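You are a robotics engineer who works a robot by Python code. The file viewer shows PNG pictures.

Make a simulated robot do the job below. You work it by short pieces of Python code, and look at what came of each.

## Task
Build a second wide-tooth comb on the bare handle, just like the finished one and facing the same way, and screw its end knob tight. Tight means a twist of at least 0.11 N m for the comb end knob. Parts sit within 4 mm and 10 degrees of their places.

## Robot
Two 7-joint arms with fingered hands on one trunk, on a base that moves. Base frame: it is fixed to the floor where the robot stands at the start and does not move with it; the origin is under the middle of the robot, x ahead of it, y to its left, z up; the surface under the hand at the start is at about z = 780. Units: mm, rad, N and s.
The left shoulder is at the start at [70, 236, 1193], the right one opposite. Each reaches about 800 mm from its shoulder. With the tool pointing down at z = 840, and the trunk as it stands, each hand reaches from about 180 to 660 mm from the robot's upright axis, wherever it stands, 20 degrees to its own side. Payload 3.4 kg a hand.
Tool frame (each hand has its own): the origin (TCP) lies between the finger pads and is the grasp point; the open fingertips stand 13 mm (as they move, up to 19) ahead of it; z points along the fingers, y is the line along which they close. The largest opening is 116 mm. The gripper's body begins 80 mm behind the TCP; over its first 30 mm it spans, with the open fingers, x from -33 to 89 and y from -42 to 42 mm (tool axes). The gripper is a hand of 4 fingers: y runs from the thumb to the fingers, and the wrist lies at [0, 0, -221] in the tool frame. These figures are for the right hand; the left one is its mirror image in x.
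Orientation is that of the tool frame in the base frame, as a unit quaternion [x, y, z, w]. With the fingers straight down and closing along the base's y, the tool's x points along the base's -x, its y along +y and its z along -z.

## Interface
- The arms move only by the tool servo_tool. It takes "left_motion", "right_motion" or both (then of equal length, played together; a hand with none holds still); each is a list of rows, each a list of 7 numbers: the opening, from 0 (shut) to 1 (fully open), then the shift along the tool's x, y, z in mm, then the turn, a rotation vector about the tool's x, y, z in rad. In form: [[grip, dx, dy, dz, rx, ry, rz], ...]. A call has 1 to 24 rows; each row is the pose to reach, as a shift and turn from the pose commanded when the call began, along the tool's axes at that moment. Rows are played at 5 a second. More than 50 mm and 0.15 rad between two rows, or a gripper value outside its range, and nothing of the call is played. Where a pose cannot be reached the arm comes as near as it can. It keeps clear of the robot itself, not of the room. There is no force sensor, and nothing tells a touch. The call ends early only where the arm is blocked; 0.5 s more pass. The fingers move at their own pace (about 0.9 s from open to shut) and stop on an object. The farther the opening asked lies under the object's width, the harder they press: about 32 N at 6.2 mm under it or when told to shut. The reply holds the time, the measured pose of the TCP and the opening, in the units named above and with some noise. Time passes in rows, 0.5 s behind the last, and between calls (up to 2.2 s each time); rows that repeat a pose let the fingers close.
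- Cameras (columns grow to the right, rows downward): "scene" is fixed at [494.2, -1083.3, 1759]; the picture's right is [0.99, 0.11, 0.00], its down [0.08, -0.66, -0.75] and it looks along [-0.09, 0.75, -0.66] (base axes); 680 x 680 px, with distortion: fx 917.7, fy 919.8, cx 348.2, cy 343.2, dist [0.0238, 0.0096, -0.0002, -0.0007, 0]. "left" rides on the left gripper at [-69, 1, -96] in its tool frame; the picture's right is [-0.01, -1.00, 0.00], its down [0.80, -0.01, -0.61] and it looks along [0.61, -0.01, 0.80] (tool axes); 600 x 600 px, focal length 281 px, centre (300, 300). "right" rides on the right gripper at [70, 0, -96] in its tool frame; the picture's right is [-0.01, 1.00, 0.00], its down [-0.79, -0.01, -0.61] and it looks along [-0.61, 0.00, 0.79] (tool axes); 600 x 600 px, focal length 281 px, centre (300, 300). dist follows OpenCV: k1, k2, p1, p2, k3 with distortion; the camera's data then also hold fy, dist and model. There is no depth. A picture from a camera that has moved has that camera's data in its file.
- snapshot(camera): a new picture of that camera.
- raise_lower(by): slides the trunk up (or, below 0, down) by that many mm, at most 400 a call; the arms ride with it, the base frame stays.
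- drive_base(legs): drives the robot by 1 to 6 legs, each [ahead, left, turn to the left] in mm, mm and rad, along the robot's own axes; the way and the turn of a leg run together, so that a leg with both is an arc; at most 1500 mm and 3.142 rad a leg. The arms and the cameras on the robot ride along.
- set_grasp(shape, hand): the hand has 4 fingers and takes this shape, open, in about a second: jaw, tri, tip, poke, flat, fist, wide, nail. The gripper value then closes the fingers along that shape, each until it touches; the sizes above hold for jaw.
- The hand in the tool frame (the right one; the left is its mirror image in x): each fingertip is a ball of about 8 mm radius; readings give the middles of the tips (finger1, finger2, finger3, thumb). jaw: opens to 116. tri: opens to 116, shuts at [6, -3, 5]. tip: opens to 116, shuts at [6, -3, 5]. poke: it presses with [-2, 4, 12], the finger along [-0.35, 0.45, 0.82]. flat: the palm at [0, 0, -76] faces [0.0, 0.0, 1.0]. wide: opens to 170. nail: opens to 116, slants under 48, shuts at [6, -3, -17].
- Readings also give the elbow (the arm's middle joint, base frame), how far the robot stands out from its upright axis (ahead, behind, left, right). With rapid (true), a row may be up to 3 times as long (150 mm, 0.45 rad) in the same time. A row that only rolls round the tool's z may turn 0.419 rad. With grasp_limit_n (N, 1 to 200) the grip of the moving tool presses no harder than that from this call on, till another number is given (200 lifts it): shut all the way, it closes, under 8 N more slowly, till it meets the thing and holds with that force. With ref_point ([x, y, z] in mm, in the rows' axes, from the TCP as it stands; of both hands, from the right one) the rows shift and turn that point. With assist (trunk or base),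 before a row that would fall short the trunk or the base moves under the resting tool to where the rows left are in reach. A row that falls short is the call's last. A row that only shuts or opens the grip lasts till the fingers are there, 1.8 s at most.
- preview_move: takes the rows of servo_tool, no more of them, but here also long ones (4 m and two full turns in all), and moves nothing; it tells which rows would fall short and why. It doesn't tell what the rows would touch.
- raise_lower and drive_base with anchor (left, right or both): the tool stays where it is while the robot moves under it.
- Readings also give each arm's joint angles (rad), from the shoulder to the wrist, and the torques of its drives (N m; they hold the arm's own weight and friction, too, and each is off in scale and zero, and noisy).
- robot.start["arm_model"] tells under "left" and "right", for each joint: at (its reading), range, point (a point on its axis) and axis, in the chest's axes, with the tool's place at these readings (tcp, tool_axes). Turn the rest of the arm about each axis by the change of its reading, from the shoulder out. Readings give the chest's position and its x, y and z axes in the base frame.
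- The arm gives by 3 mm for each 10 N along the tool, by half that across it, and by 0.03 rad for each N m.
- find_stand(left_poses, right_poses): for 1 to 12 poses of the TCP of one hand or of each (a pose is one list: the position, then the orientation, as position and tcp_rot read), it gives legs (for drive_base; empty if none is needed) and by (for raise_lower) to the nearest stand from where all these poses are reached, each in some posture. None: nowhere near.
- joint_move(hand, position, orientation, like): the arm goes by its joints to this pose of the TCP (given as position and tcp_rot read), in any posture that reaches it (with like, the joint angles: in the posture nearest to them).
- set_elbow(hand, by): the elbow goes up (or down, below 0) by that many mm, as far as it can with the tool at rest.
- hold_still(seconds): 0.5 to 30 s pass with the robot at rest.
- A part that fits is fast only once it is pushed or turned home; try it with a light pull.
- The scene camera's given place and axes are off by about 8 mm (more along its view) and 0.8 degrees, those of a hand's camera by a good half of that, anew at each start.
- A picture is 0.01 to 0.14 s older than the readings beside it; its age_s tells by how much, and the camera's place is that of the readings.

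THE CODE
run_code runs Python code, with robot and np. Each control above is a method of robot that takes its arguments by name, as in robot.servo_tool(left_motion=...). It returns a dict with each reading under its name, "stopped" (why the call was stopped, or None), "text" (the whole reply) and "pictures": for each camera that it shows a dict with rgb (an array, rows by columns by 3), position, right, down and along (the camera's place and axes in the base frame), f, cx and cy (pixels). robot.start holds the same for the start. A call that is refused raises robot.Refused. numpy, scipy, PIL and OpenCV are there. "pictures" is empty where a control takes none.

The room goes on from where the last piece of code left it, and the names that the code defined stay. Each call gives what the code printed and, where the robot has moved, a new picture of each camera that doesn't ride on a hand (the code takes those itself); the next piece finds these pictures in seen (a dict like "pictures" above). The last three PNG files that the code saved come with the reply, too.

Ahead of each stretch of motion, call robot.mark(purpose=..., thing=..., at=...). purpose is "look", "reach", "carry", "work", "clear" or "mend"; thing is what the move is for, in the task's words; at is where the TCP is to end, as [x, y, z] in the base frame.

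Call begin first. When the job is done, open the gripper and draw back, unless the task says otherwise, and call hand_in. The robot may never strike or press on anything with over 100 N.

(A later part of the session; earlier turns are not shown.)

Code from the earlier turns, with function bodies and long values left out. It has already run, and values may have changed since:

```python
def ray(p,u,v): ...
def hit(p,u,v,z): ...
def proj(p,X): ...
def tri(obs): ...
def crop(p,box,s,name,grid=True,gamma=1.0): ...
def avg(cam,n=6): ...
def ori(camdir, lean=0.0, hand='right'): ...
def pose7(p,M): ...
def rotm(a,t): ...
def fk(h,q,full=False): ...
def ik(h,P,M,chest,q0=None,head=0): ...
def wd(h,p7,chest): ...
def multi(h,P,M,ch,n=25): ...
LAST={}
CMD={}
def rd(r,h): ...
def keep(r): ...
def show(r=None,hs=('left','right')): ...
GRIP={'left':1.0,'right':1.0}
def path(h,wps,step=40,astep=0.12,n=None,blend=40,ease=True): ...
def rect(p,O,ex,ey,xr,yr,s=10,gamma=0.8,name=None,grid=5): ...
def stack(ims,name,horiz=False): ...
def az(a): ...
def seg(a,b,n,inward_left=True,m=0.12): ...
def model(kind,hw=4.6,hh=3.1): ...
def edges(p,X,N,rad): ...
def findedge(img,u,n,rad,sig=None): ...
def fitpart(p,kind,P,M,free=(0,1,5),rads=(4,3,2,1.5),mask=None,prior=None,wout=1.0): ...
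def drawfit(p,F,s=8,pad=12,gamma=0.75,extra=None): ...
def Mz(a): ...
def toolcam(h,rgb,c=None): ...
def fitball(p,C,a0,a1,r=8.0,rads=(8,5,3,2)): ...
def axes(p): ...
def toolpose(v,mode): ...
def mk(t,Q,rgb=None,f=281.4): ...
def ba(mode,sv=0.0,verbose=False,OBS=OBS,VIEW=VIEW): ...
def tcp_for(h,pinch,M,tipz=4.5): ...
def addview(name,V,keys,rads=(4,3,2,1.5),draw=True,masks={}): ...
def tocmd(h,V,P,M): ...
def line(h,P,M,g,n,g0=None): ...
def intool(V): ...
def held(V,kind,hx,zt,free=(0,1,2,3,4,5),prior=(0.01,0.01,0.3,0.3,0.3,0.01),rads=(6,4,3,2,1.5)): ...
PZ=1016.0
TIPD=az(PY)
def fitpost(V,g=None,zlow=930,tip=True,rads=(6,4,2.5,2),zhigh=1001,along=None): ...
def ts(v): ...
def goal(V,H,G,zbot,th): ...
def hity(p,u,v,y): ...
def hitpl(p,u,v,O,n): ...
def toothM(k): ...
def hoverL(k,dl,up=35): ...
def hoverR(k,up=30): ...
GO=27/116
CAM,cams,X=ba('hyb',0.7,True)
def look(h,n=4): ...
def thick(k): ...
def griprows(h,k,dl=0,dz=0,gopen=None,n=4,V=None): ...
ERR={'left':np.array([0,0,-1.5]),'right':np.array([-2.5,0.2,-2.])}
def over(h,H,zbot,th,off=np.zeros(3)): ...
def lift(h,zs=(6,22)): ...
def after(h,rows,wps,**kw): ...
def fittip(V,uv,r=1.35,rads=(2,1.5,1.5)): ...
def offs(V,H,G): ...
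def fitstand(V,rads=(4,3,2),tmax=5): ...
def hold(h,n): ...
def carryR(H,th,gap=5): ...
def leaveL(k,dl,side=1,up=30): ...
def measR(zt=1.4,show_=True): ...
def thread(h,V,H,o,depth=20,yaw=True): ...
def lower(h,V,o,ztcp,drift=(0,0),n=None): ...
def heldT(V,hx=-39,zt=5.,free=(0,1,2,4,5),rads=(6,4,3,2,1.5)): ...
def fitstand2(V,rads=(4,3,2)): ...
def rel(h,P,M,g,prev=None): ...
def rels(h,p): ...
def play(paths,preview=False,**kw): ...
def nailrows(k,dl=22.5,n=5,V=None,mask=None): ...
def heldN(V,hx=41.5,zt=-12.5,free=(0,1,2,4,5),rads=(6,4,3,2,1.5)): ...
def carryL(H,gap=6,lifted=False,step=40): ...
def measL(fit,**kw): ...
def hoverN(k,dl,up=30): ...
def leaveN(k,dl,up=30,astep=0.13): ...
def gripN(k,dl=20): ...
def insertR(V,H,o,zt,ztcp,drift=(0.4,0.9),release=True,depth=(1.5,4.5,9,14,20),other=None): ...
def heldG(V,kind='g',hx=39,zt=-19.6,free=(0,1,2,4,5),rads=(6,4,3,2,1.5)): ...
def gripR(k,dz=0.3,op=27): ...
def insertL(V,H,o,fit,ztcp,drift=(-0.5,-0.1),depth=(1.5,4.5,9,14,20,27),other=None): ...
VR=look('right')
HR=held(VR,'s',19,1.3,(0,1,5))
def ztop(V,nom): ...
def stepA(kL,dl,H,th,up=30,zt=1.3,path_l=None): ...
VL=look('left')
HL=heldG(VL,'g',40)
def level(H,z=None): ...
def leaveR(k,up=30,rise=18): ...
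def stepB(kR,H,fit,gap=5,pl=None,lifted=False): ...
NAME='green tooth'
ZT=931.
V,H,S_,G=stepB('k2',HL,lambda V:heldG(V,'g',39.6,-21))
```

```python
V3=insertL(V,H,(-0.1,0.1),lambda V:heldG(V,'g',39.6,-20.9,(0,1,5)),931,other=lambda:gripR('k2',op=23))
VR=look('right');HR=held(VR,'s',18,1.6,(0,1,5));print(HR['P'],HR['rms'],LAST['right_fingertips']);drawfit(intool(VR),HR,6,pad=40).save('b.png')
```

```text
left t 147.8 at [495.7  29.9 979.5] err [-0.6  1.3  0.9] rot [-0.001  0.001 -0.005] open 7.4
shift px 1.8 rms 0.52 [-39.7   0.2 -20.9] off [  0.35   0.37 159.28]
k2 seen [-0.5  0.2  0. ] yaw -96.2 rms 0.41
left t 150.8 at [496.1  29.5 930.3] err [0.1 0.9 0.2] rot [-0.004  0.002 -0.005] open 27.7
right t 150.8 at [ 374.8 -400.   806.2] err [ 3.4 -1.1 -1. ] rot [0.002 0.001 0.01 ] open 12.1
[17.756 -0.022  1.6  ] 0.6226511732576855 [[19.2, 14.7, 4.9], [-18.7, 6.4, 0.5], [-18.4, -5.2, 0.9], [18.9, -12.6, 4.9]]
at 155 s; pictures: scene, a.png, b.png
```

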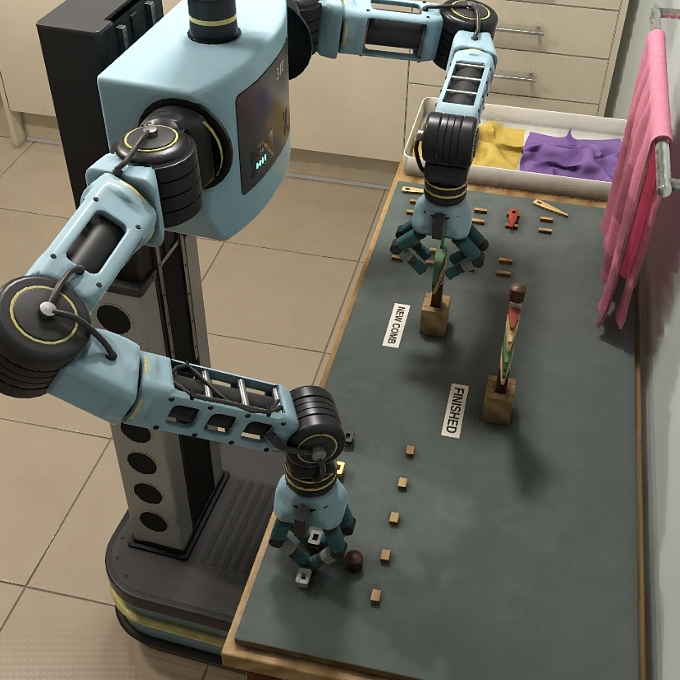

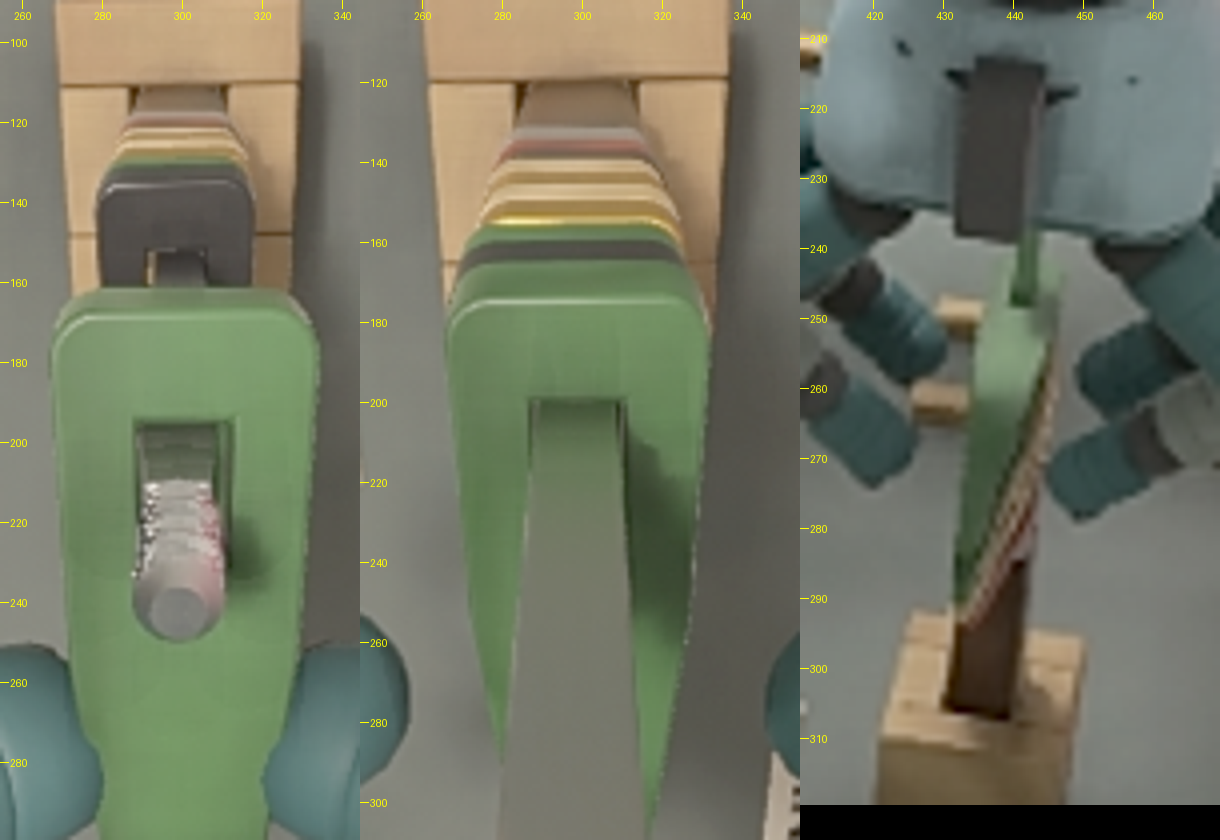

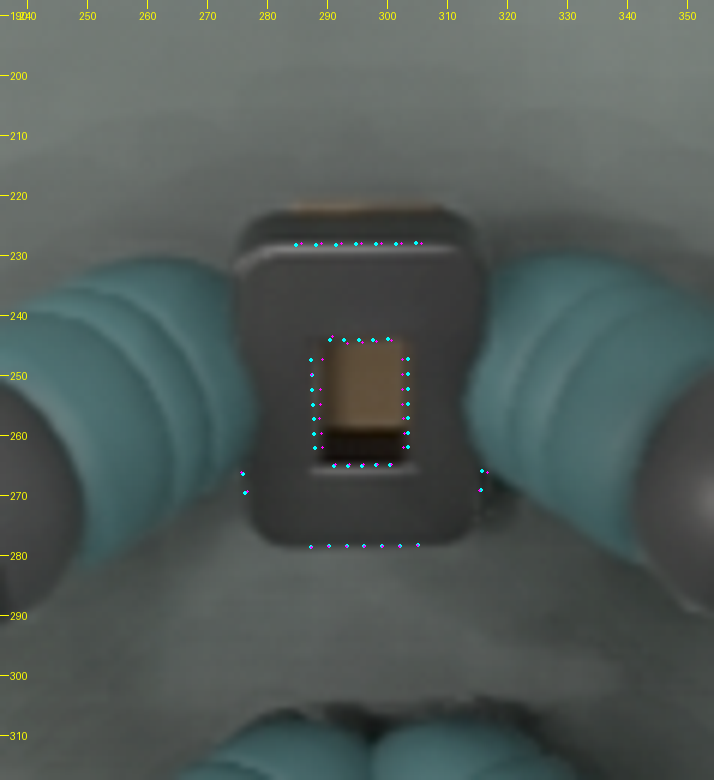

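```python
def stepA(kL,dl,H,th,up=30,zt=1.3,path_l=None,path_r=None):
    pl=path_l or leaveN(kL,dl,up)[0];pr=path_r or carryR(H,th)[0];Pt=pr[-1][0]
    robot.mark(purpose='carry',thing=NAME,at=[float(Pt[0]),float(Pt[1]),float(ZT)])
    if play({'left':pl,'right':pr},preview=True):
        play({'left':pl,'right':pr});return measR(zt)
    return None,None,None,None
NAME='black spacer';ZT=959;ERR['right']=np.array([-2.0,0.2,-1.2])
V,H,S_,G=stepA('gB',21,HR,5.5,zt=1.6)
```

```text
every row is in reach
left t 160.2 at [500.4 379.3 817.1] err [ 0.2  0.2 -0.4] rot [-0.003  0.    -0.002] open 27.2
right t 160.2 at [ 497.8   50.3 1026.9] err [-2.1 -0.8 -2.4] rot [ 0.003 -0.003  0.005] open 5.6
held [18.99 -0.43  1.6 ] yaw -0.042 rms 0.67 | off stand [ -1.26  -0.59 184.68] off shaft [-1.26 -0.96  9.68]
at 160 s; pictures: scene, a.png
```

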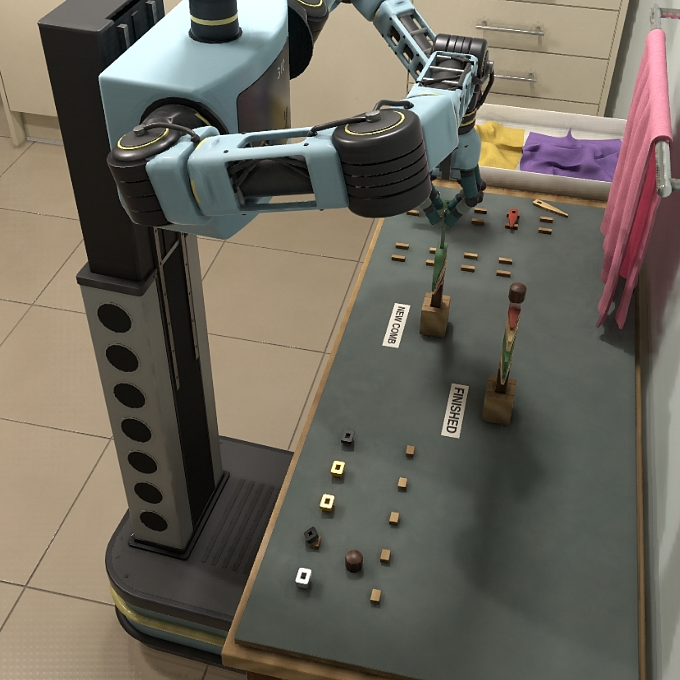

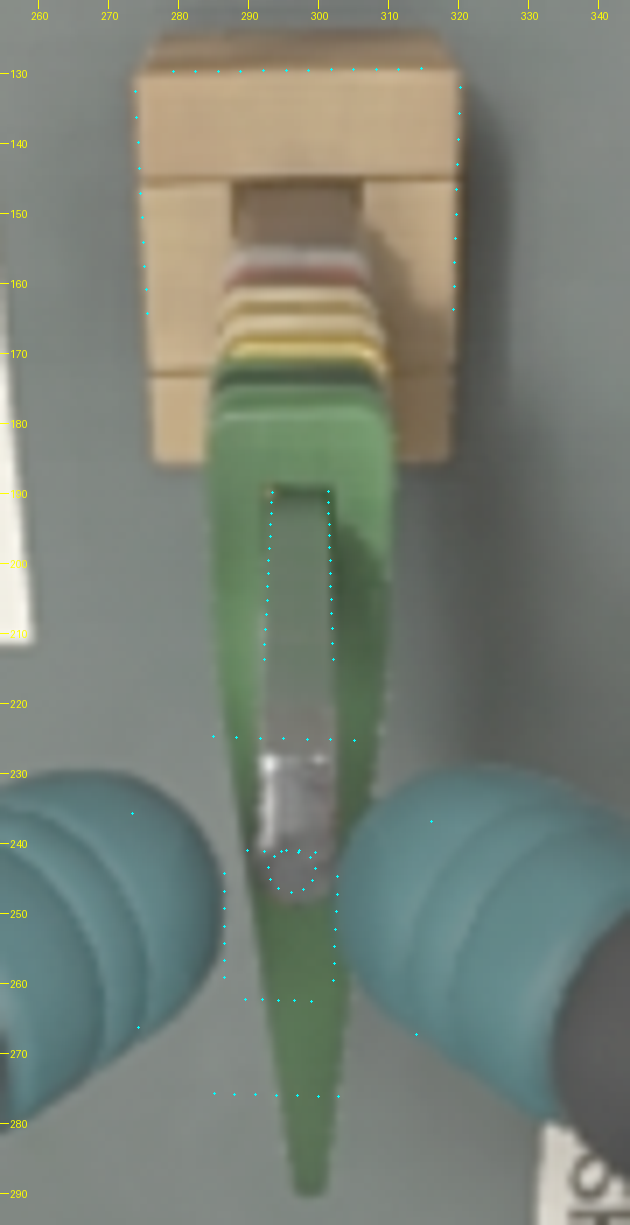

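```python
Sx=avg('scene',10);crop(Sx,(290,510,370,595),12,'a.png',gamma=.6)
crop(V,(230,330,340,440),9,'b.png',gamma=.6);show(hs=['right'])
```

```text
t 160.2 stopped None
  right [497.8, 50.3, 1026.9] [0.739, 0.674, 0.002, 0.0] open 5.6 tips [[19.3, 10.9, 5.2], [-19.0, 11.3, 5.5], [-19.0, -10.8, 5.2], [19.1, -10.5, 4.5]]
     q [1.84, 0.147, -1.653, 1.752, 1.82, -1.48, 1.527] tq [10.57, 1.12, 5.07, -2.54, -0.03, 0.04, -0.01] elbow [427.2, -246.0, 1266.4]
at 160 s; pictures: a.png, b.png
```

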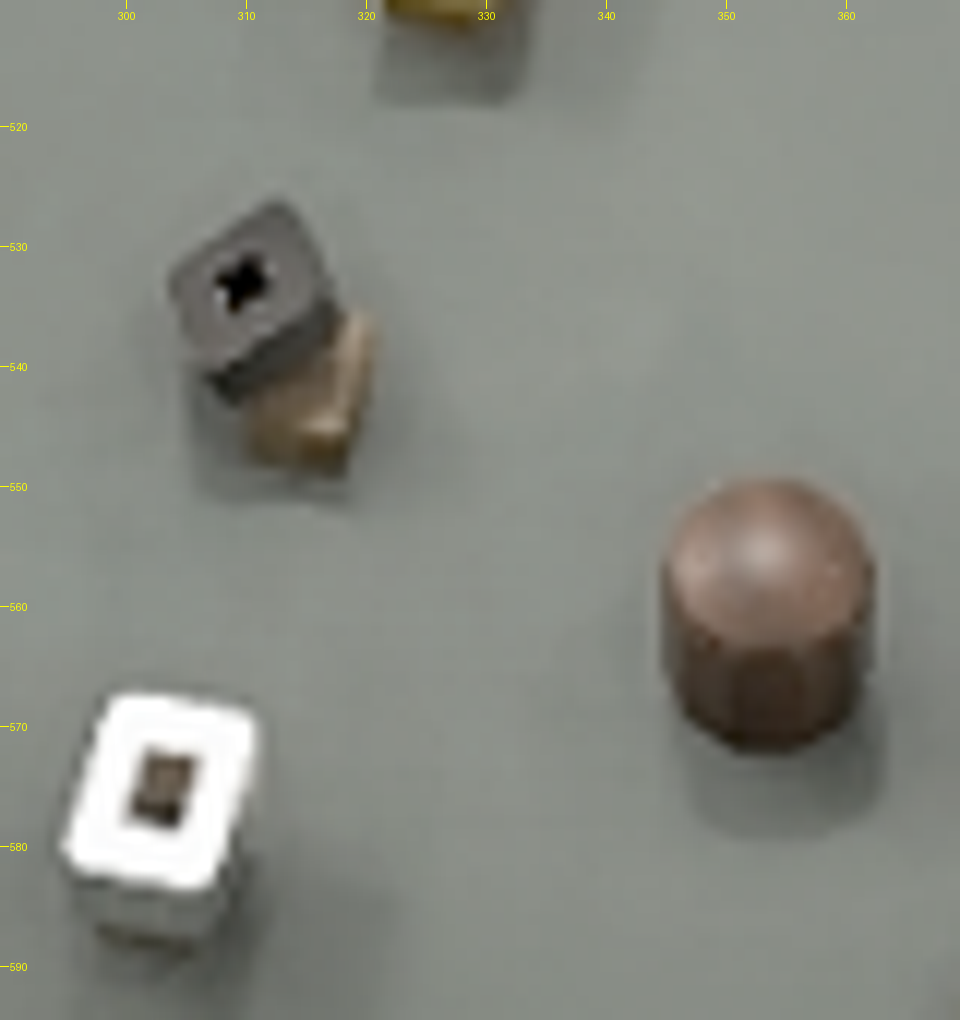

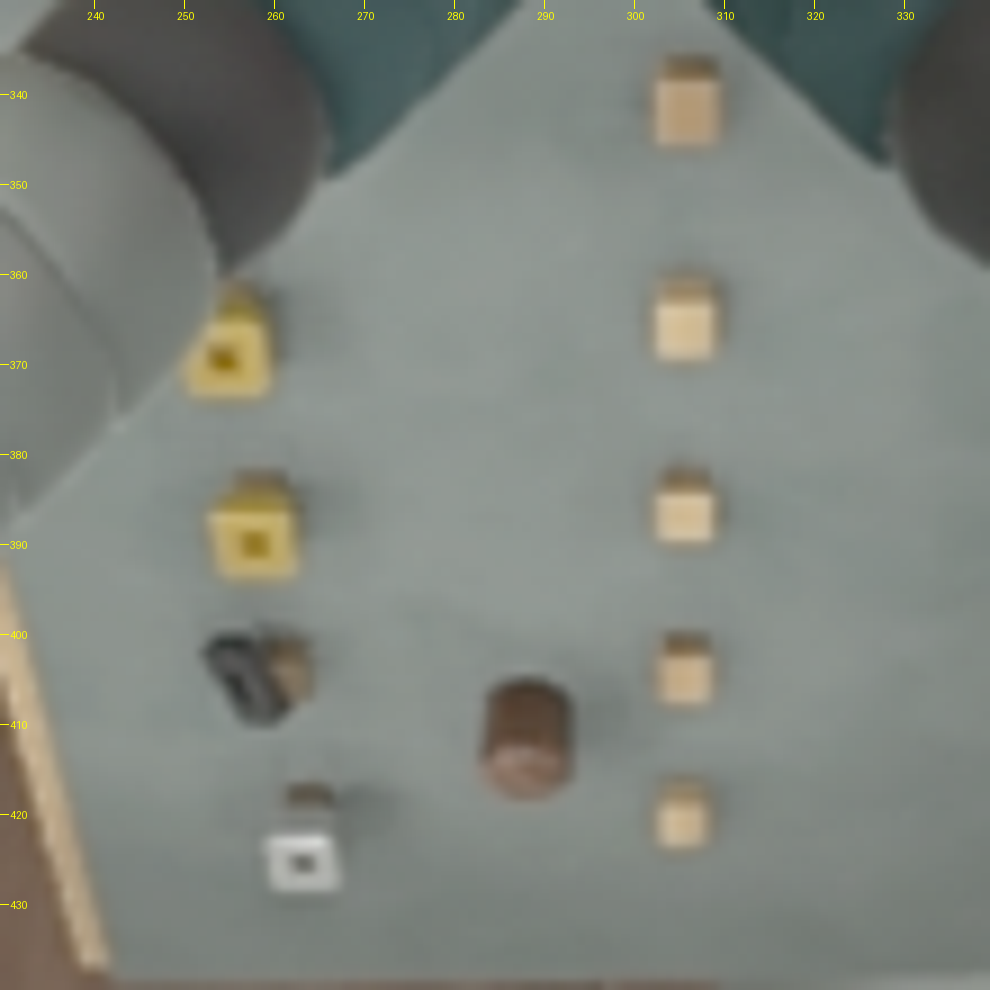

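```python
P0,M0=CMD['right'];Ph,Mh=hoverR('k1',28);Ph=Ph-np.array([2.0,-1.,-0.5])
robot.mark(purpose='mend',thing='black spacer',at=[float(Ph[0]),float(Ph[1]),806.])
pr=path('right',[(P0+TIPD*80+[0,0,5],M0,GO),([455,-170,920],Mh,GO),(Ph+[18,5,25],Mh,GO),(Ph,Mh,GO)],step=36)
if play({'right':pr},preview=True):
    play({'right':pr});show(hs=['right'])
    VR=look('right',8);K2views=[VR];crop(VR,(200,150,400,480),4,'a.png',gamma=.6)
```

```text
every row is in reach
right t 163.8 at [ 392.3 -221.8  836.4] err [ 2.1 -1.4 -1.5] rot [-0.002 -0.004  0.011] open 26.3
t 163.8 stopped None
  right [392.3, -221.8, 836.4] [0.736, 0.677, 0.001, 0.002] open 26.3 tips [[19.5, 21.4, 5.4], [-19.3, 21.0, 5.1], [-18.5, -22.0, 4.7], [19.5, -22.1, 4.9]]
     q [1.522, 1.218, -2.115, 2.381, 1.1, -1.19, 1.196] tq [5.58, 0.38, 3.62, 2.1, 0.0, 0.12, 0.0] elbow [244.0, -456.0, 1185.9]
at 164 s; pictures: scene, a.png
```

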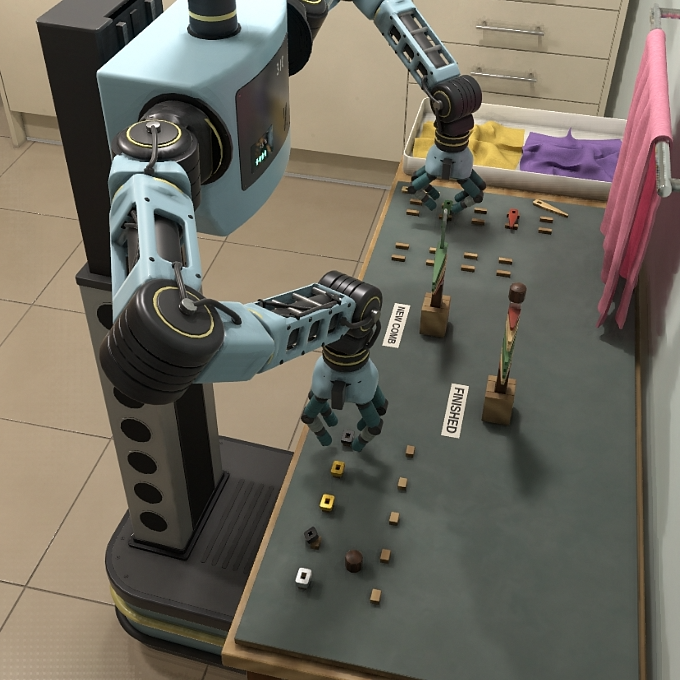

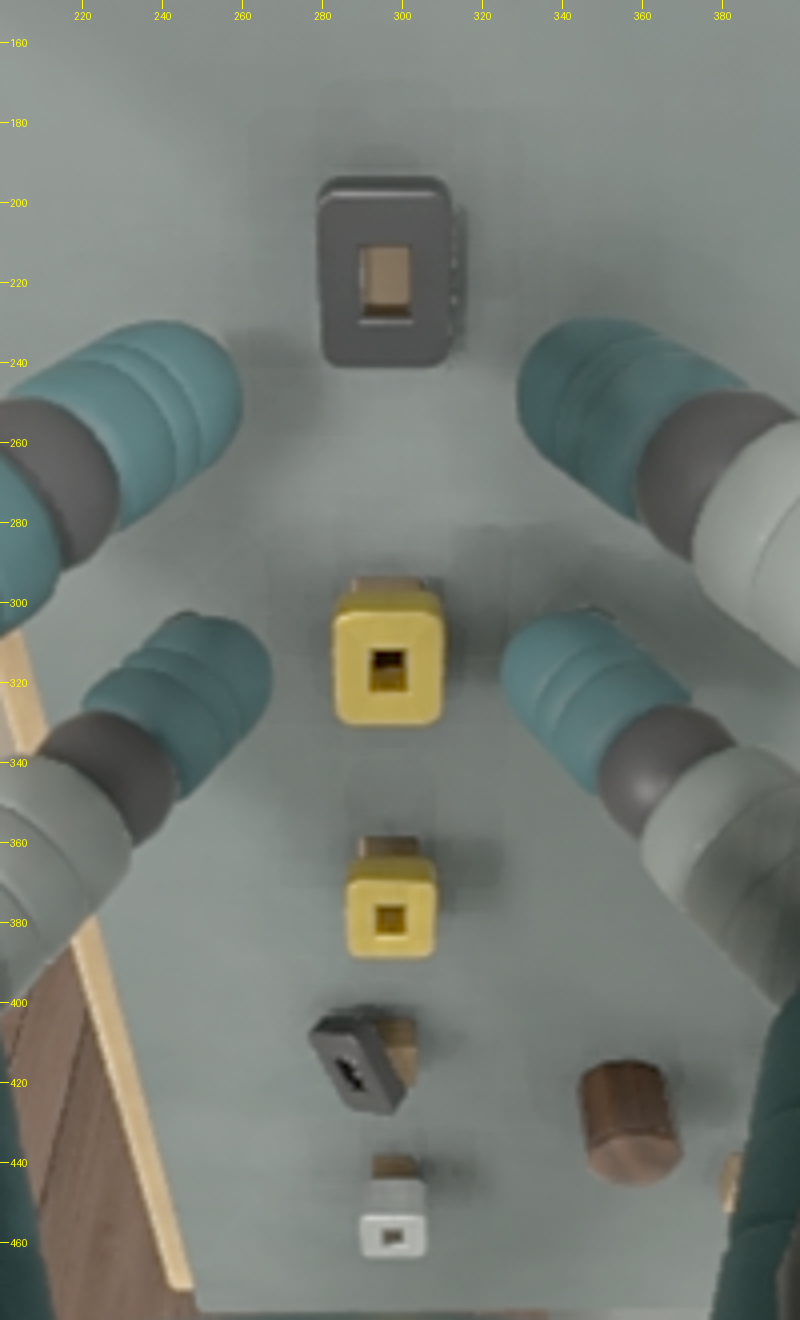

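```python
robot.mark(purpose='reach',thing='black spacer',at=[392.,-221.,806.])
play({'right':gripR('k1',dz=0,op=24)},grasp_limit_n=12)
VR=look('right',8);K2views.append(VR);HR=held(VR,'s',18,1.3,(0,1,5));print(HR['P'],HR['rms'],LAST['right_fingertips'])
robot.mark(purpose='carry',thing='black spacer',at=[498.,50.,959.])
play({'right':lift('right',(4,12,22))})
VR2=look('right');HR2=held(VR2,'s',18,1.3,(0,1,5));print(HR2['P'],HR2['rms'],LAST['right_fingertips'])
stack([drawfit(intool(VR),HR,6,pad=40),drawfit(intool(VR2),HR2,6,pad=40)],'a.png',True)
def carryR2(H,th,gap=5):
    Pt,Mt=over('right',H,PZ+gap,th);P0,M0=CMD['right'];g=GRIP['right']
    w=[(P0+[30,15,35],M0,g),([470,min(P0[1]+110,-130),930 if P0[1]>-260 else 910],Mt,g),(Pt+[-12,-110,12],Mt,g),(Pt+[-1,-12,10],Mt,g),(Pt,Mt,g)]
    return path('right',w,blend=35,step=36)
if LAST['right_opening']>9 and np.linalg.norm(HR2['uv']-HR['uv'])<4:
    pr=carryR2(HR2,5.5)
    if play({'right':pr},preview=True):
        play({'right':pr});V,H,S_,G=measR(1.3);import shutil;shutil.copy('a.png','b.png')
```

```text
k1 seen [-0.2  0.2  0. ] yaw -94.7 rms 0.63
right t 166.4 at [ 391.6 -221.7  807.1] err [ 1.6 -2.3 -1.3] rot [-0.008 -0.004  0.009] open 11.4
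[17.706 -0.279  1.3  ] 0.4825181140528669 [[18.8, 13.3, 4.6], [-19.0, 5.8, 0.7], [-18.8, -5.0, 1.6], [19.0, -13.0, 4.3]]
right t 167.5 at [ 391.  -220.3  828.9] err [ 1.  -0.9 -1.5] rot [-0.005 -0.004  0.009] open 11.4
[17.688 -0.297  1.3  ] 0.5526720976253405 [[18.8, 13.3, 4.6], [-19.0, 5.8, 0.7], [-18.8, -5.0, 1.6], [19.0, -13.0, 4.3]]
every row is in reach
right t 171.1 at [ 499.2   52.3 1027.7] err [-0.7  1.1 -1.3] rot [-0.003  0.     0.007] open 11.7
held [17.56 -0.75  1.3 ] yaw -0.008 rms 0.48 | off stand [ -1.66   0.39 185.14] off shaft [-1.66  0.36 10.14]
at 171 s; pictures: scene, a.png, b.png
```

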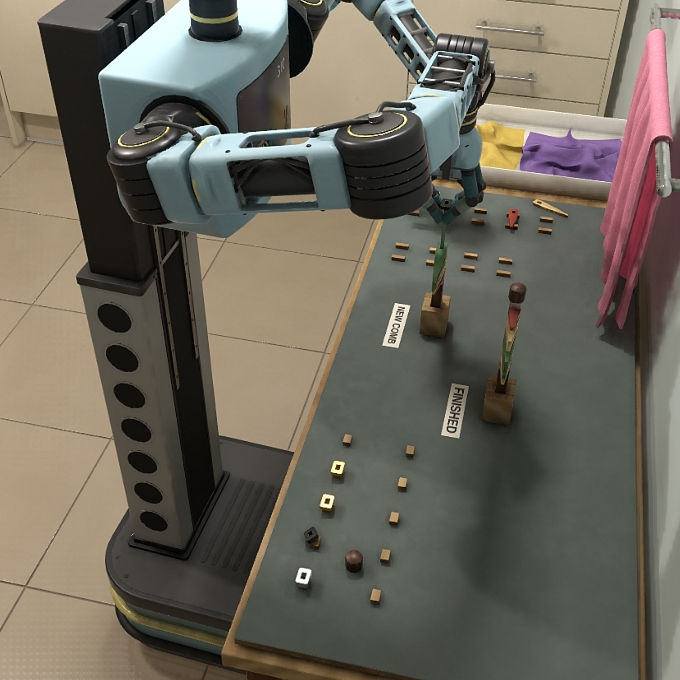

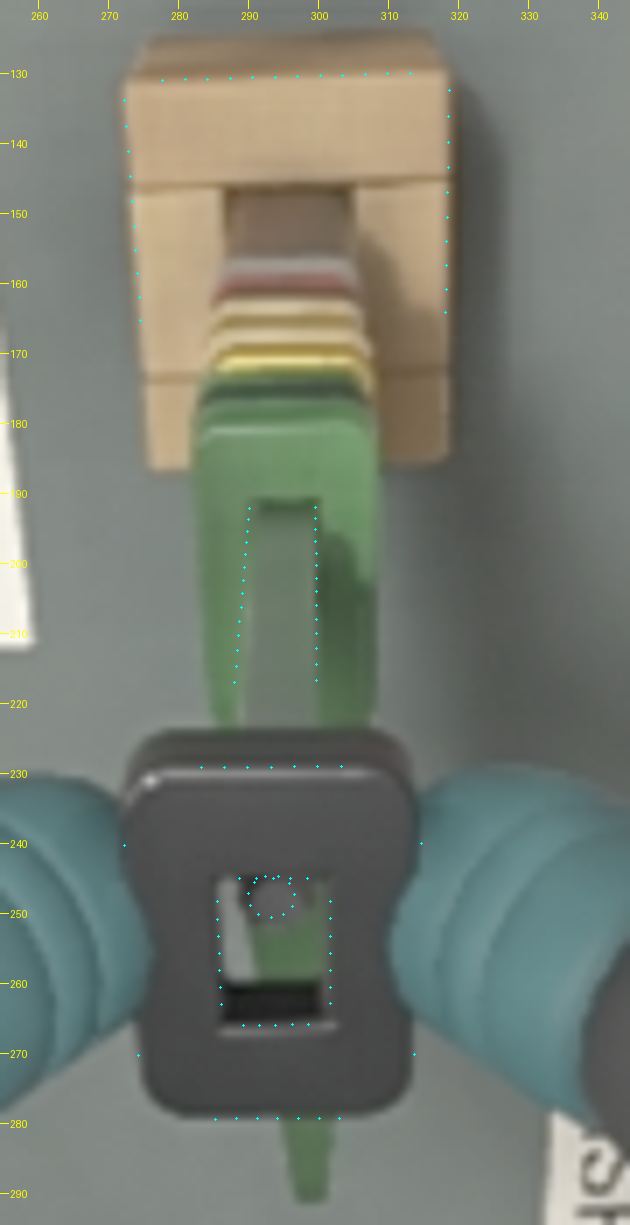

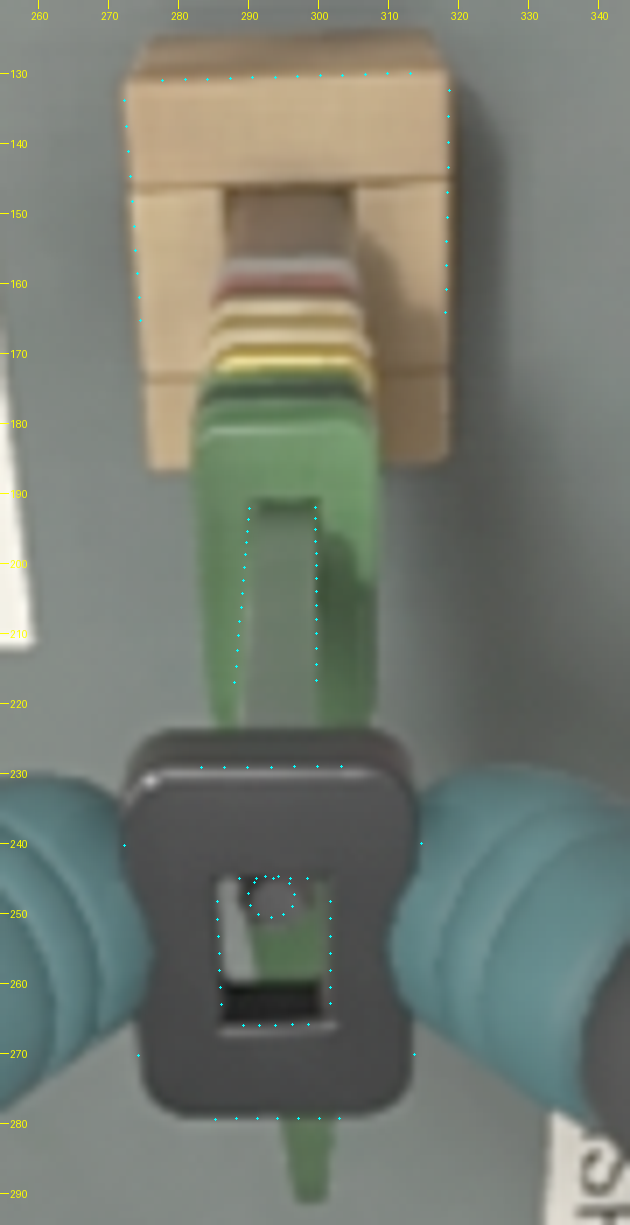

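```python
V3=insertR(V,H,(-1.0,0.1),1.3,959,other=lambda:gripN('gB',21))
VL=look('left');HL=heldG(VL,'g',40);print(HL['P'],HL['M'][:,0],HL['rms'],LAST['left_fingertips']);drawfit(intool(VL),HL,4,pad=30).save('b.png')
```

```text
right t 172.6 at [ 499.7   51.4 1006.9] err [-0.2  1.6 -2.1] rot [-0.006  0.     0.002] open 11.7
shift px 0.6 rms 0.60 off [  0.95   0.63 164.42]
gB seen [-0.1  0.4  0. ] z by size 804.5 yaw -95.2 rms 0.48
right t 175.9 at [497.5  50.2 960.4] err [-1.1 -1.  -0.8] rot [-0.006  0.     0.002] open 27.0
left t 175.9 at [502.4 381.1 784.9] err [ 0.   1.8 -0.6] rot [-0.006  0.    -0.004] open 8.3
[-40.207   0.149 -21.734] [1.    0.001 0.005] 0.525636551924006 [[-19.5, 12.9, -18.8], [18.4, 9.1, -19.6], [19.4, -8.9, -19.1], [-19.1, -12.4, -18.4]]
at 176 s; pictures: scene, a.png, b.png
```

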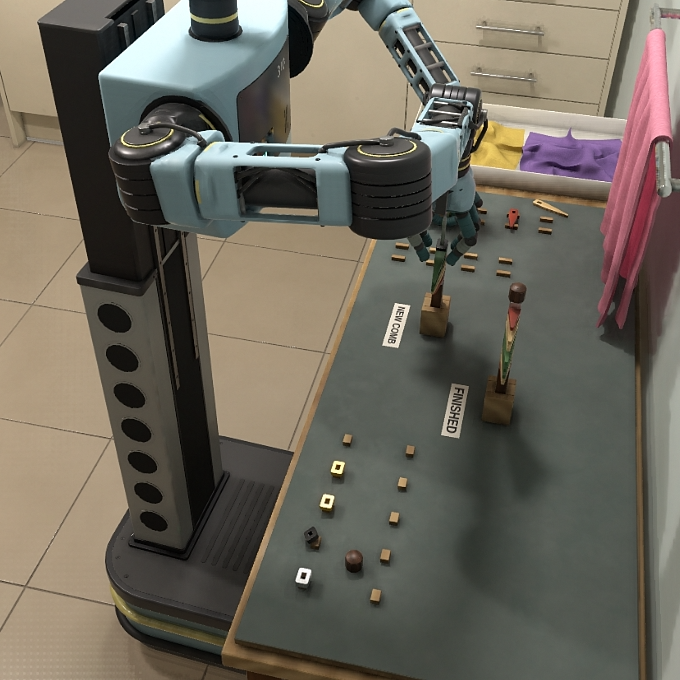

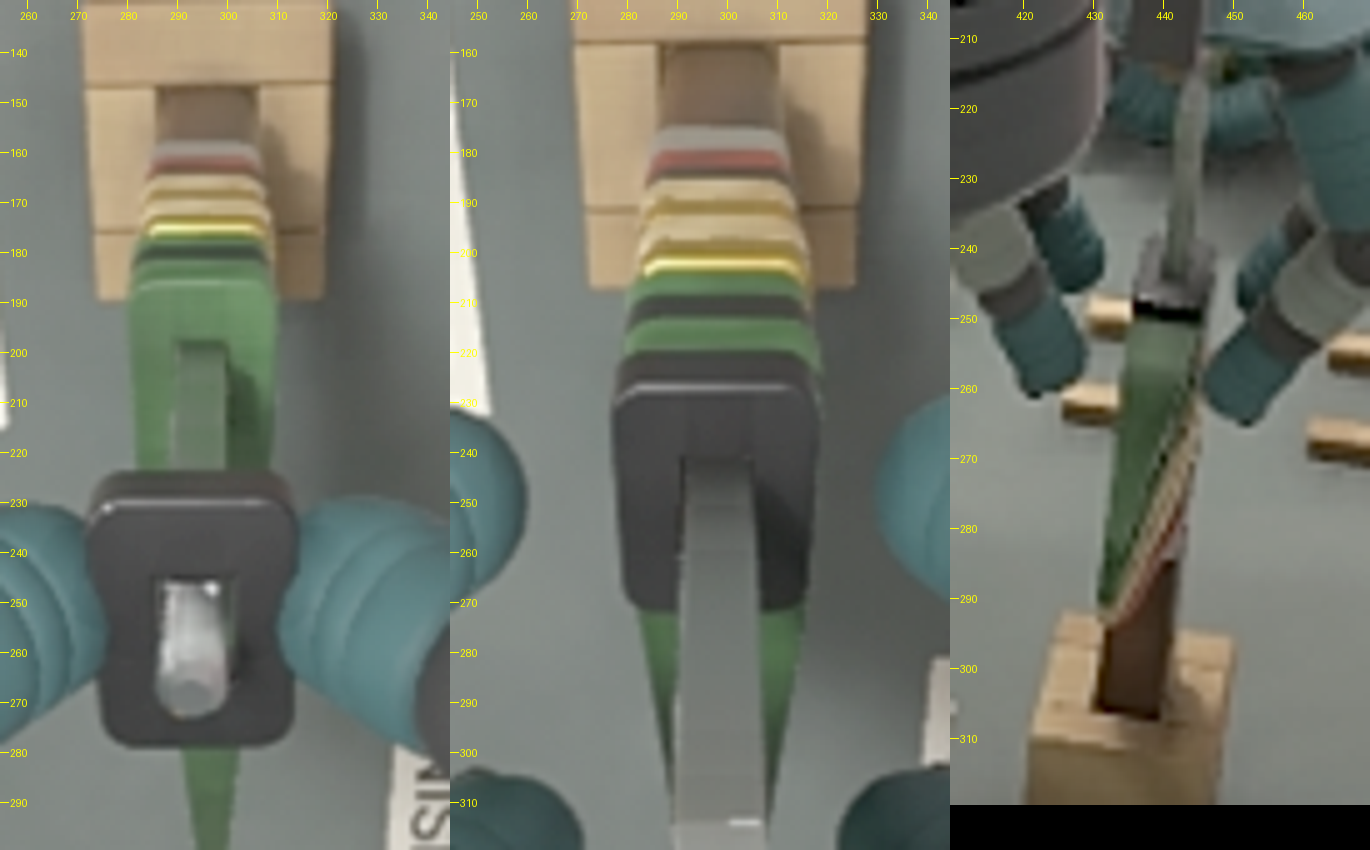

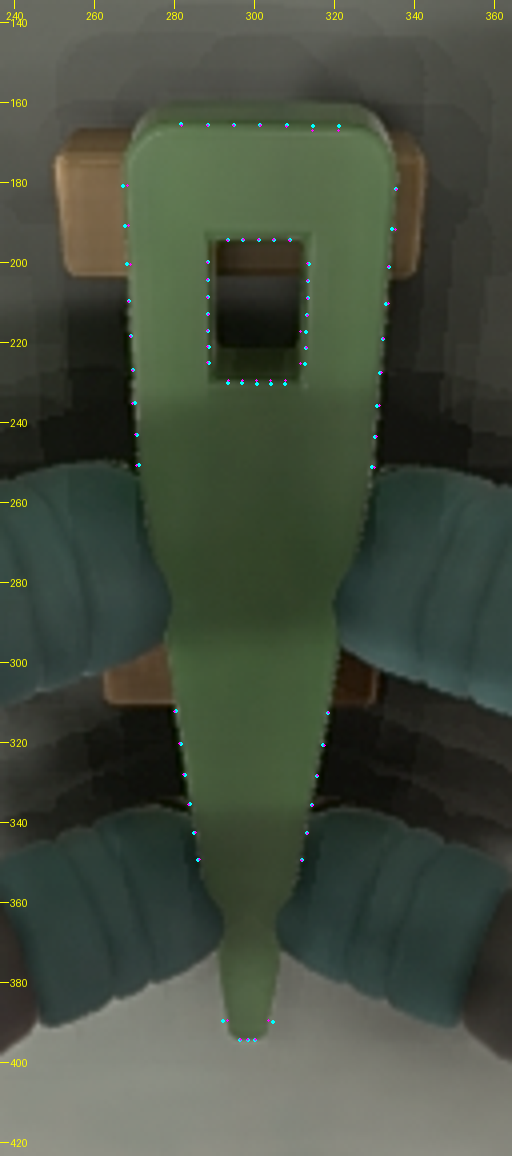

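```python
NAME='green tooth';ZT=942.
V,H,S_,G=stepB('y1',HL,lambda V:heldG(V,'g',40.2,-21.4))
```

```text
every row is in reach
left t 180.8 at [ 497.3   28.6 1005.3] err [1.  0.8 0. ] rot [-0.003  0.    -0.004] open 8.0
right t 180.8 at [ 386.4 -281.7  838.9] err [ 2.  -1.4 -1.3] rot [-0.    -0.003  0.002] open 27.3
held [-40.45   0.14 -20.86] [ 1.    -0.002 -0.002] rms 0.44 | off stand [ -0.64   0.78 184.84] off tip [-1.49  0.81  9.84] r 1.67
at 181 s; pictures: scene, a.png
```

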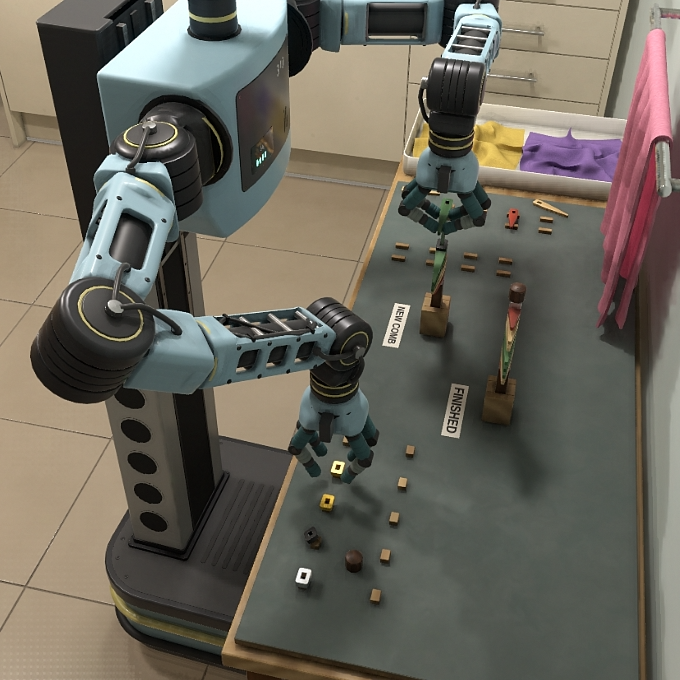

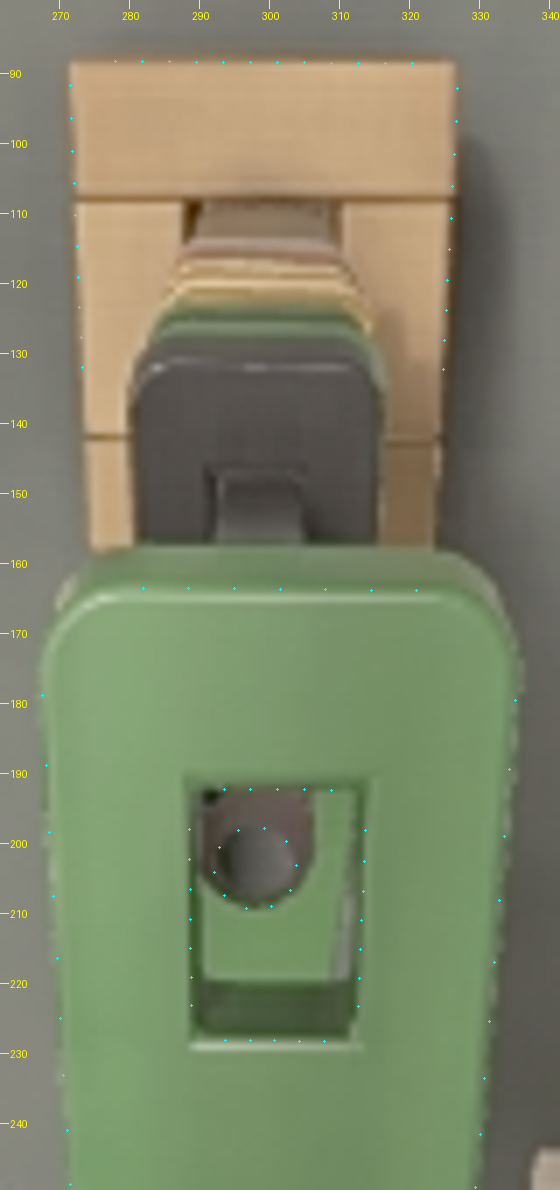

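```python
K2views.append(look('right',8))
V3=insertL(V,H,(-0.8,0.8),lambda V:heldG(V,'g',40.4,-20.9,(0,1,5)),942.5,other=lambda:gripR('y1',dz=0,op=24))
VR=look('right',8);K2views.append(VR);HR=held(VR,'s',18,1.2,(0,1,5));print(HR['P'],HR['rms'],LAST['right_fingertips'])
stack([drawfit(intool(VR),HR,6,pad=30),crop(K2views[2],(260,350,330,410),10,None,gamma=.6)],'b.png',True);
```

```text
left t 182.6 at [495.6  28.6 978.4] err [0.2 1.5 0.1] rot [ 0.     0.    -0.004] open 8.0
shift px 0.1 rms 0.44 [-40.4   0.1 -20.9] off [  0.18  -0.42 158.29]
y1 seen [-0.3  0.3  0. ] yaw -95.5 rms 0.28
left t 185.1 at [495.6  27.9 941.4] err [-0.3  0.9 -0.9] rot [ 0.     0.    -0.004] open 27.7
right t 185.1 at [ 386.8 -280.1  807.3] err [ 1.9 -0.5 -0.6] rot [ 0.001 -0.006  0.009] open 12.7
[18.416 -0.088  1.2  ] 0.4292170172256259 [[18.8, 13.4, 4.2], [-19.2, 6.0, 0.7], [-18.9, -4.9, 1.4], [18.9, -12.2, 4.6]]
at 185 s; pictures: scene, a.png, b.png
```

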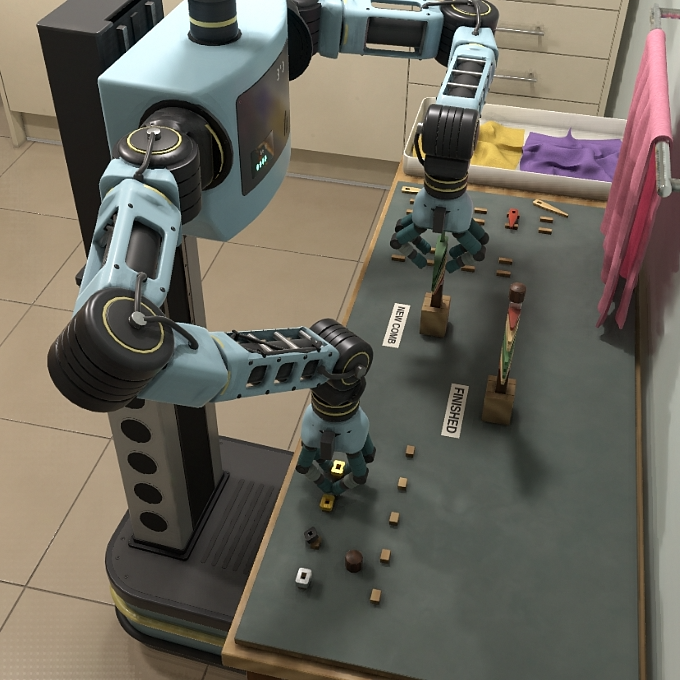

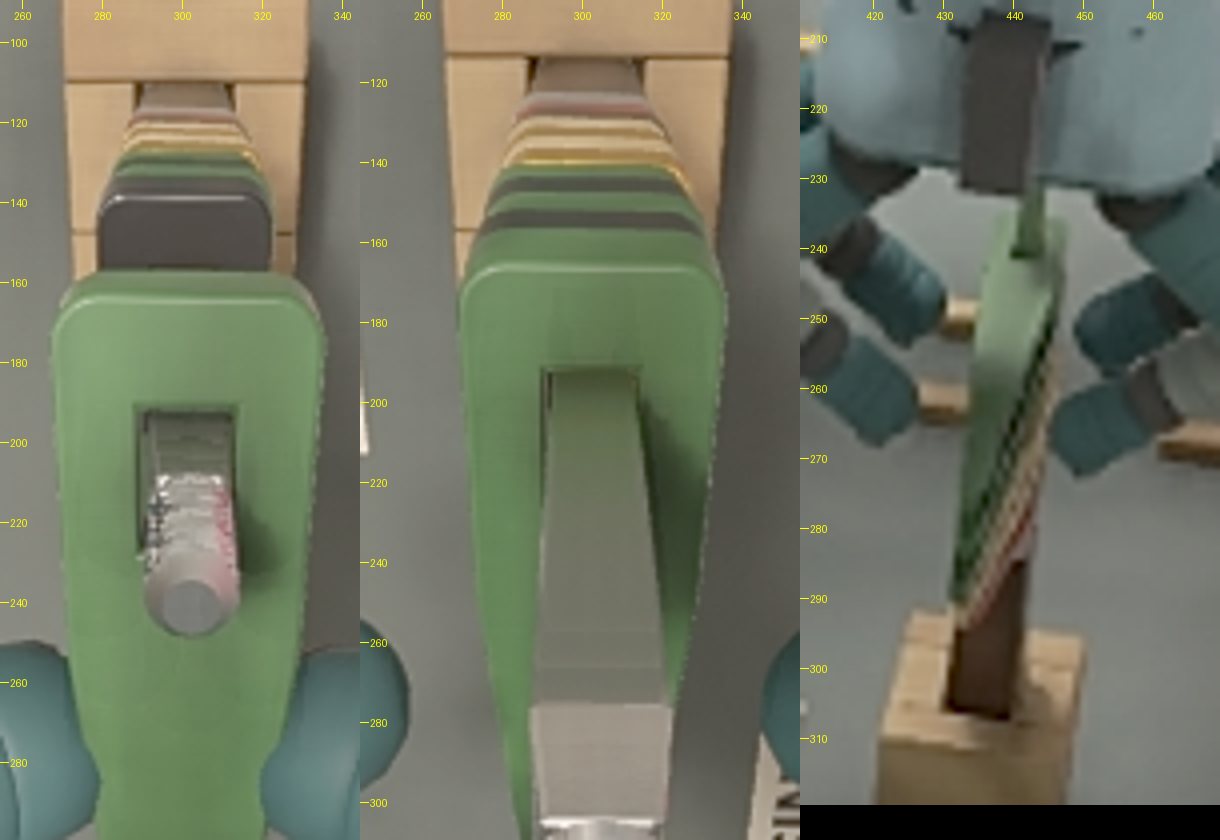

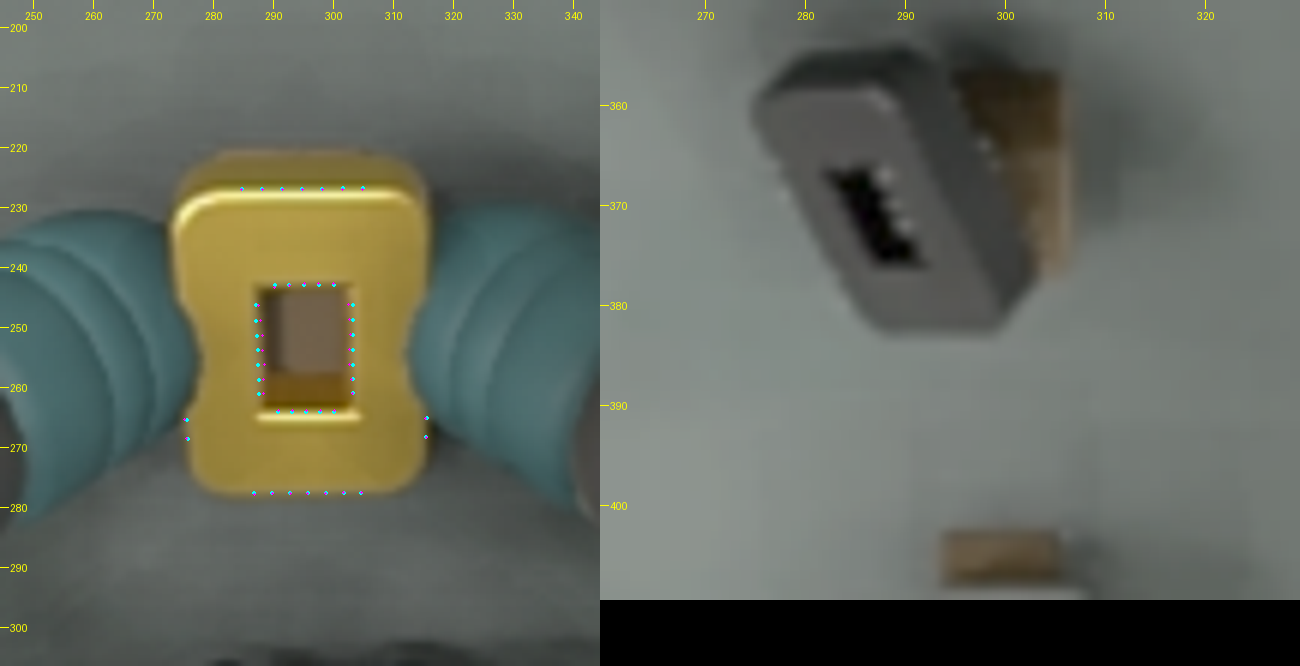

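```python
Sx=avg('scene',8);Sc=dict(cams['sc'],rgb=Sx['rgb'])
crop(Sc,(385,85,640,225),6,'a.png',gamma=.8)
c2=dict(cams['L2'])
crop(c2,(0,220,600,480),3,'b.png',gamma=.8)
crop(Sc,(380,200,500,290),10,'c.png',gamma=.7);print(CMD['left'][0],LAST['left_position'])
```

```text
[495.891  27.013 942.32 ] [495.6, 27.9, 941.4]
at 185 s; pictures: a.png, b.png, c.png
```

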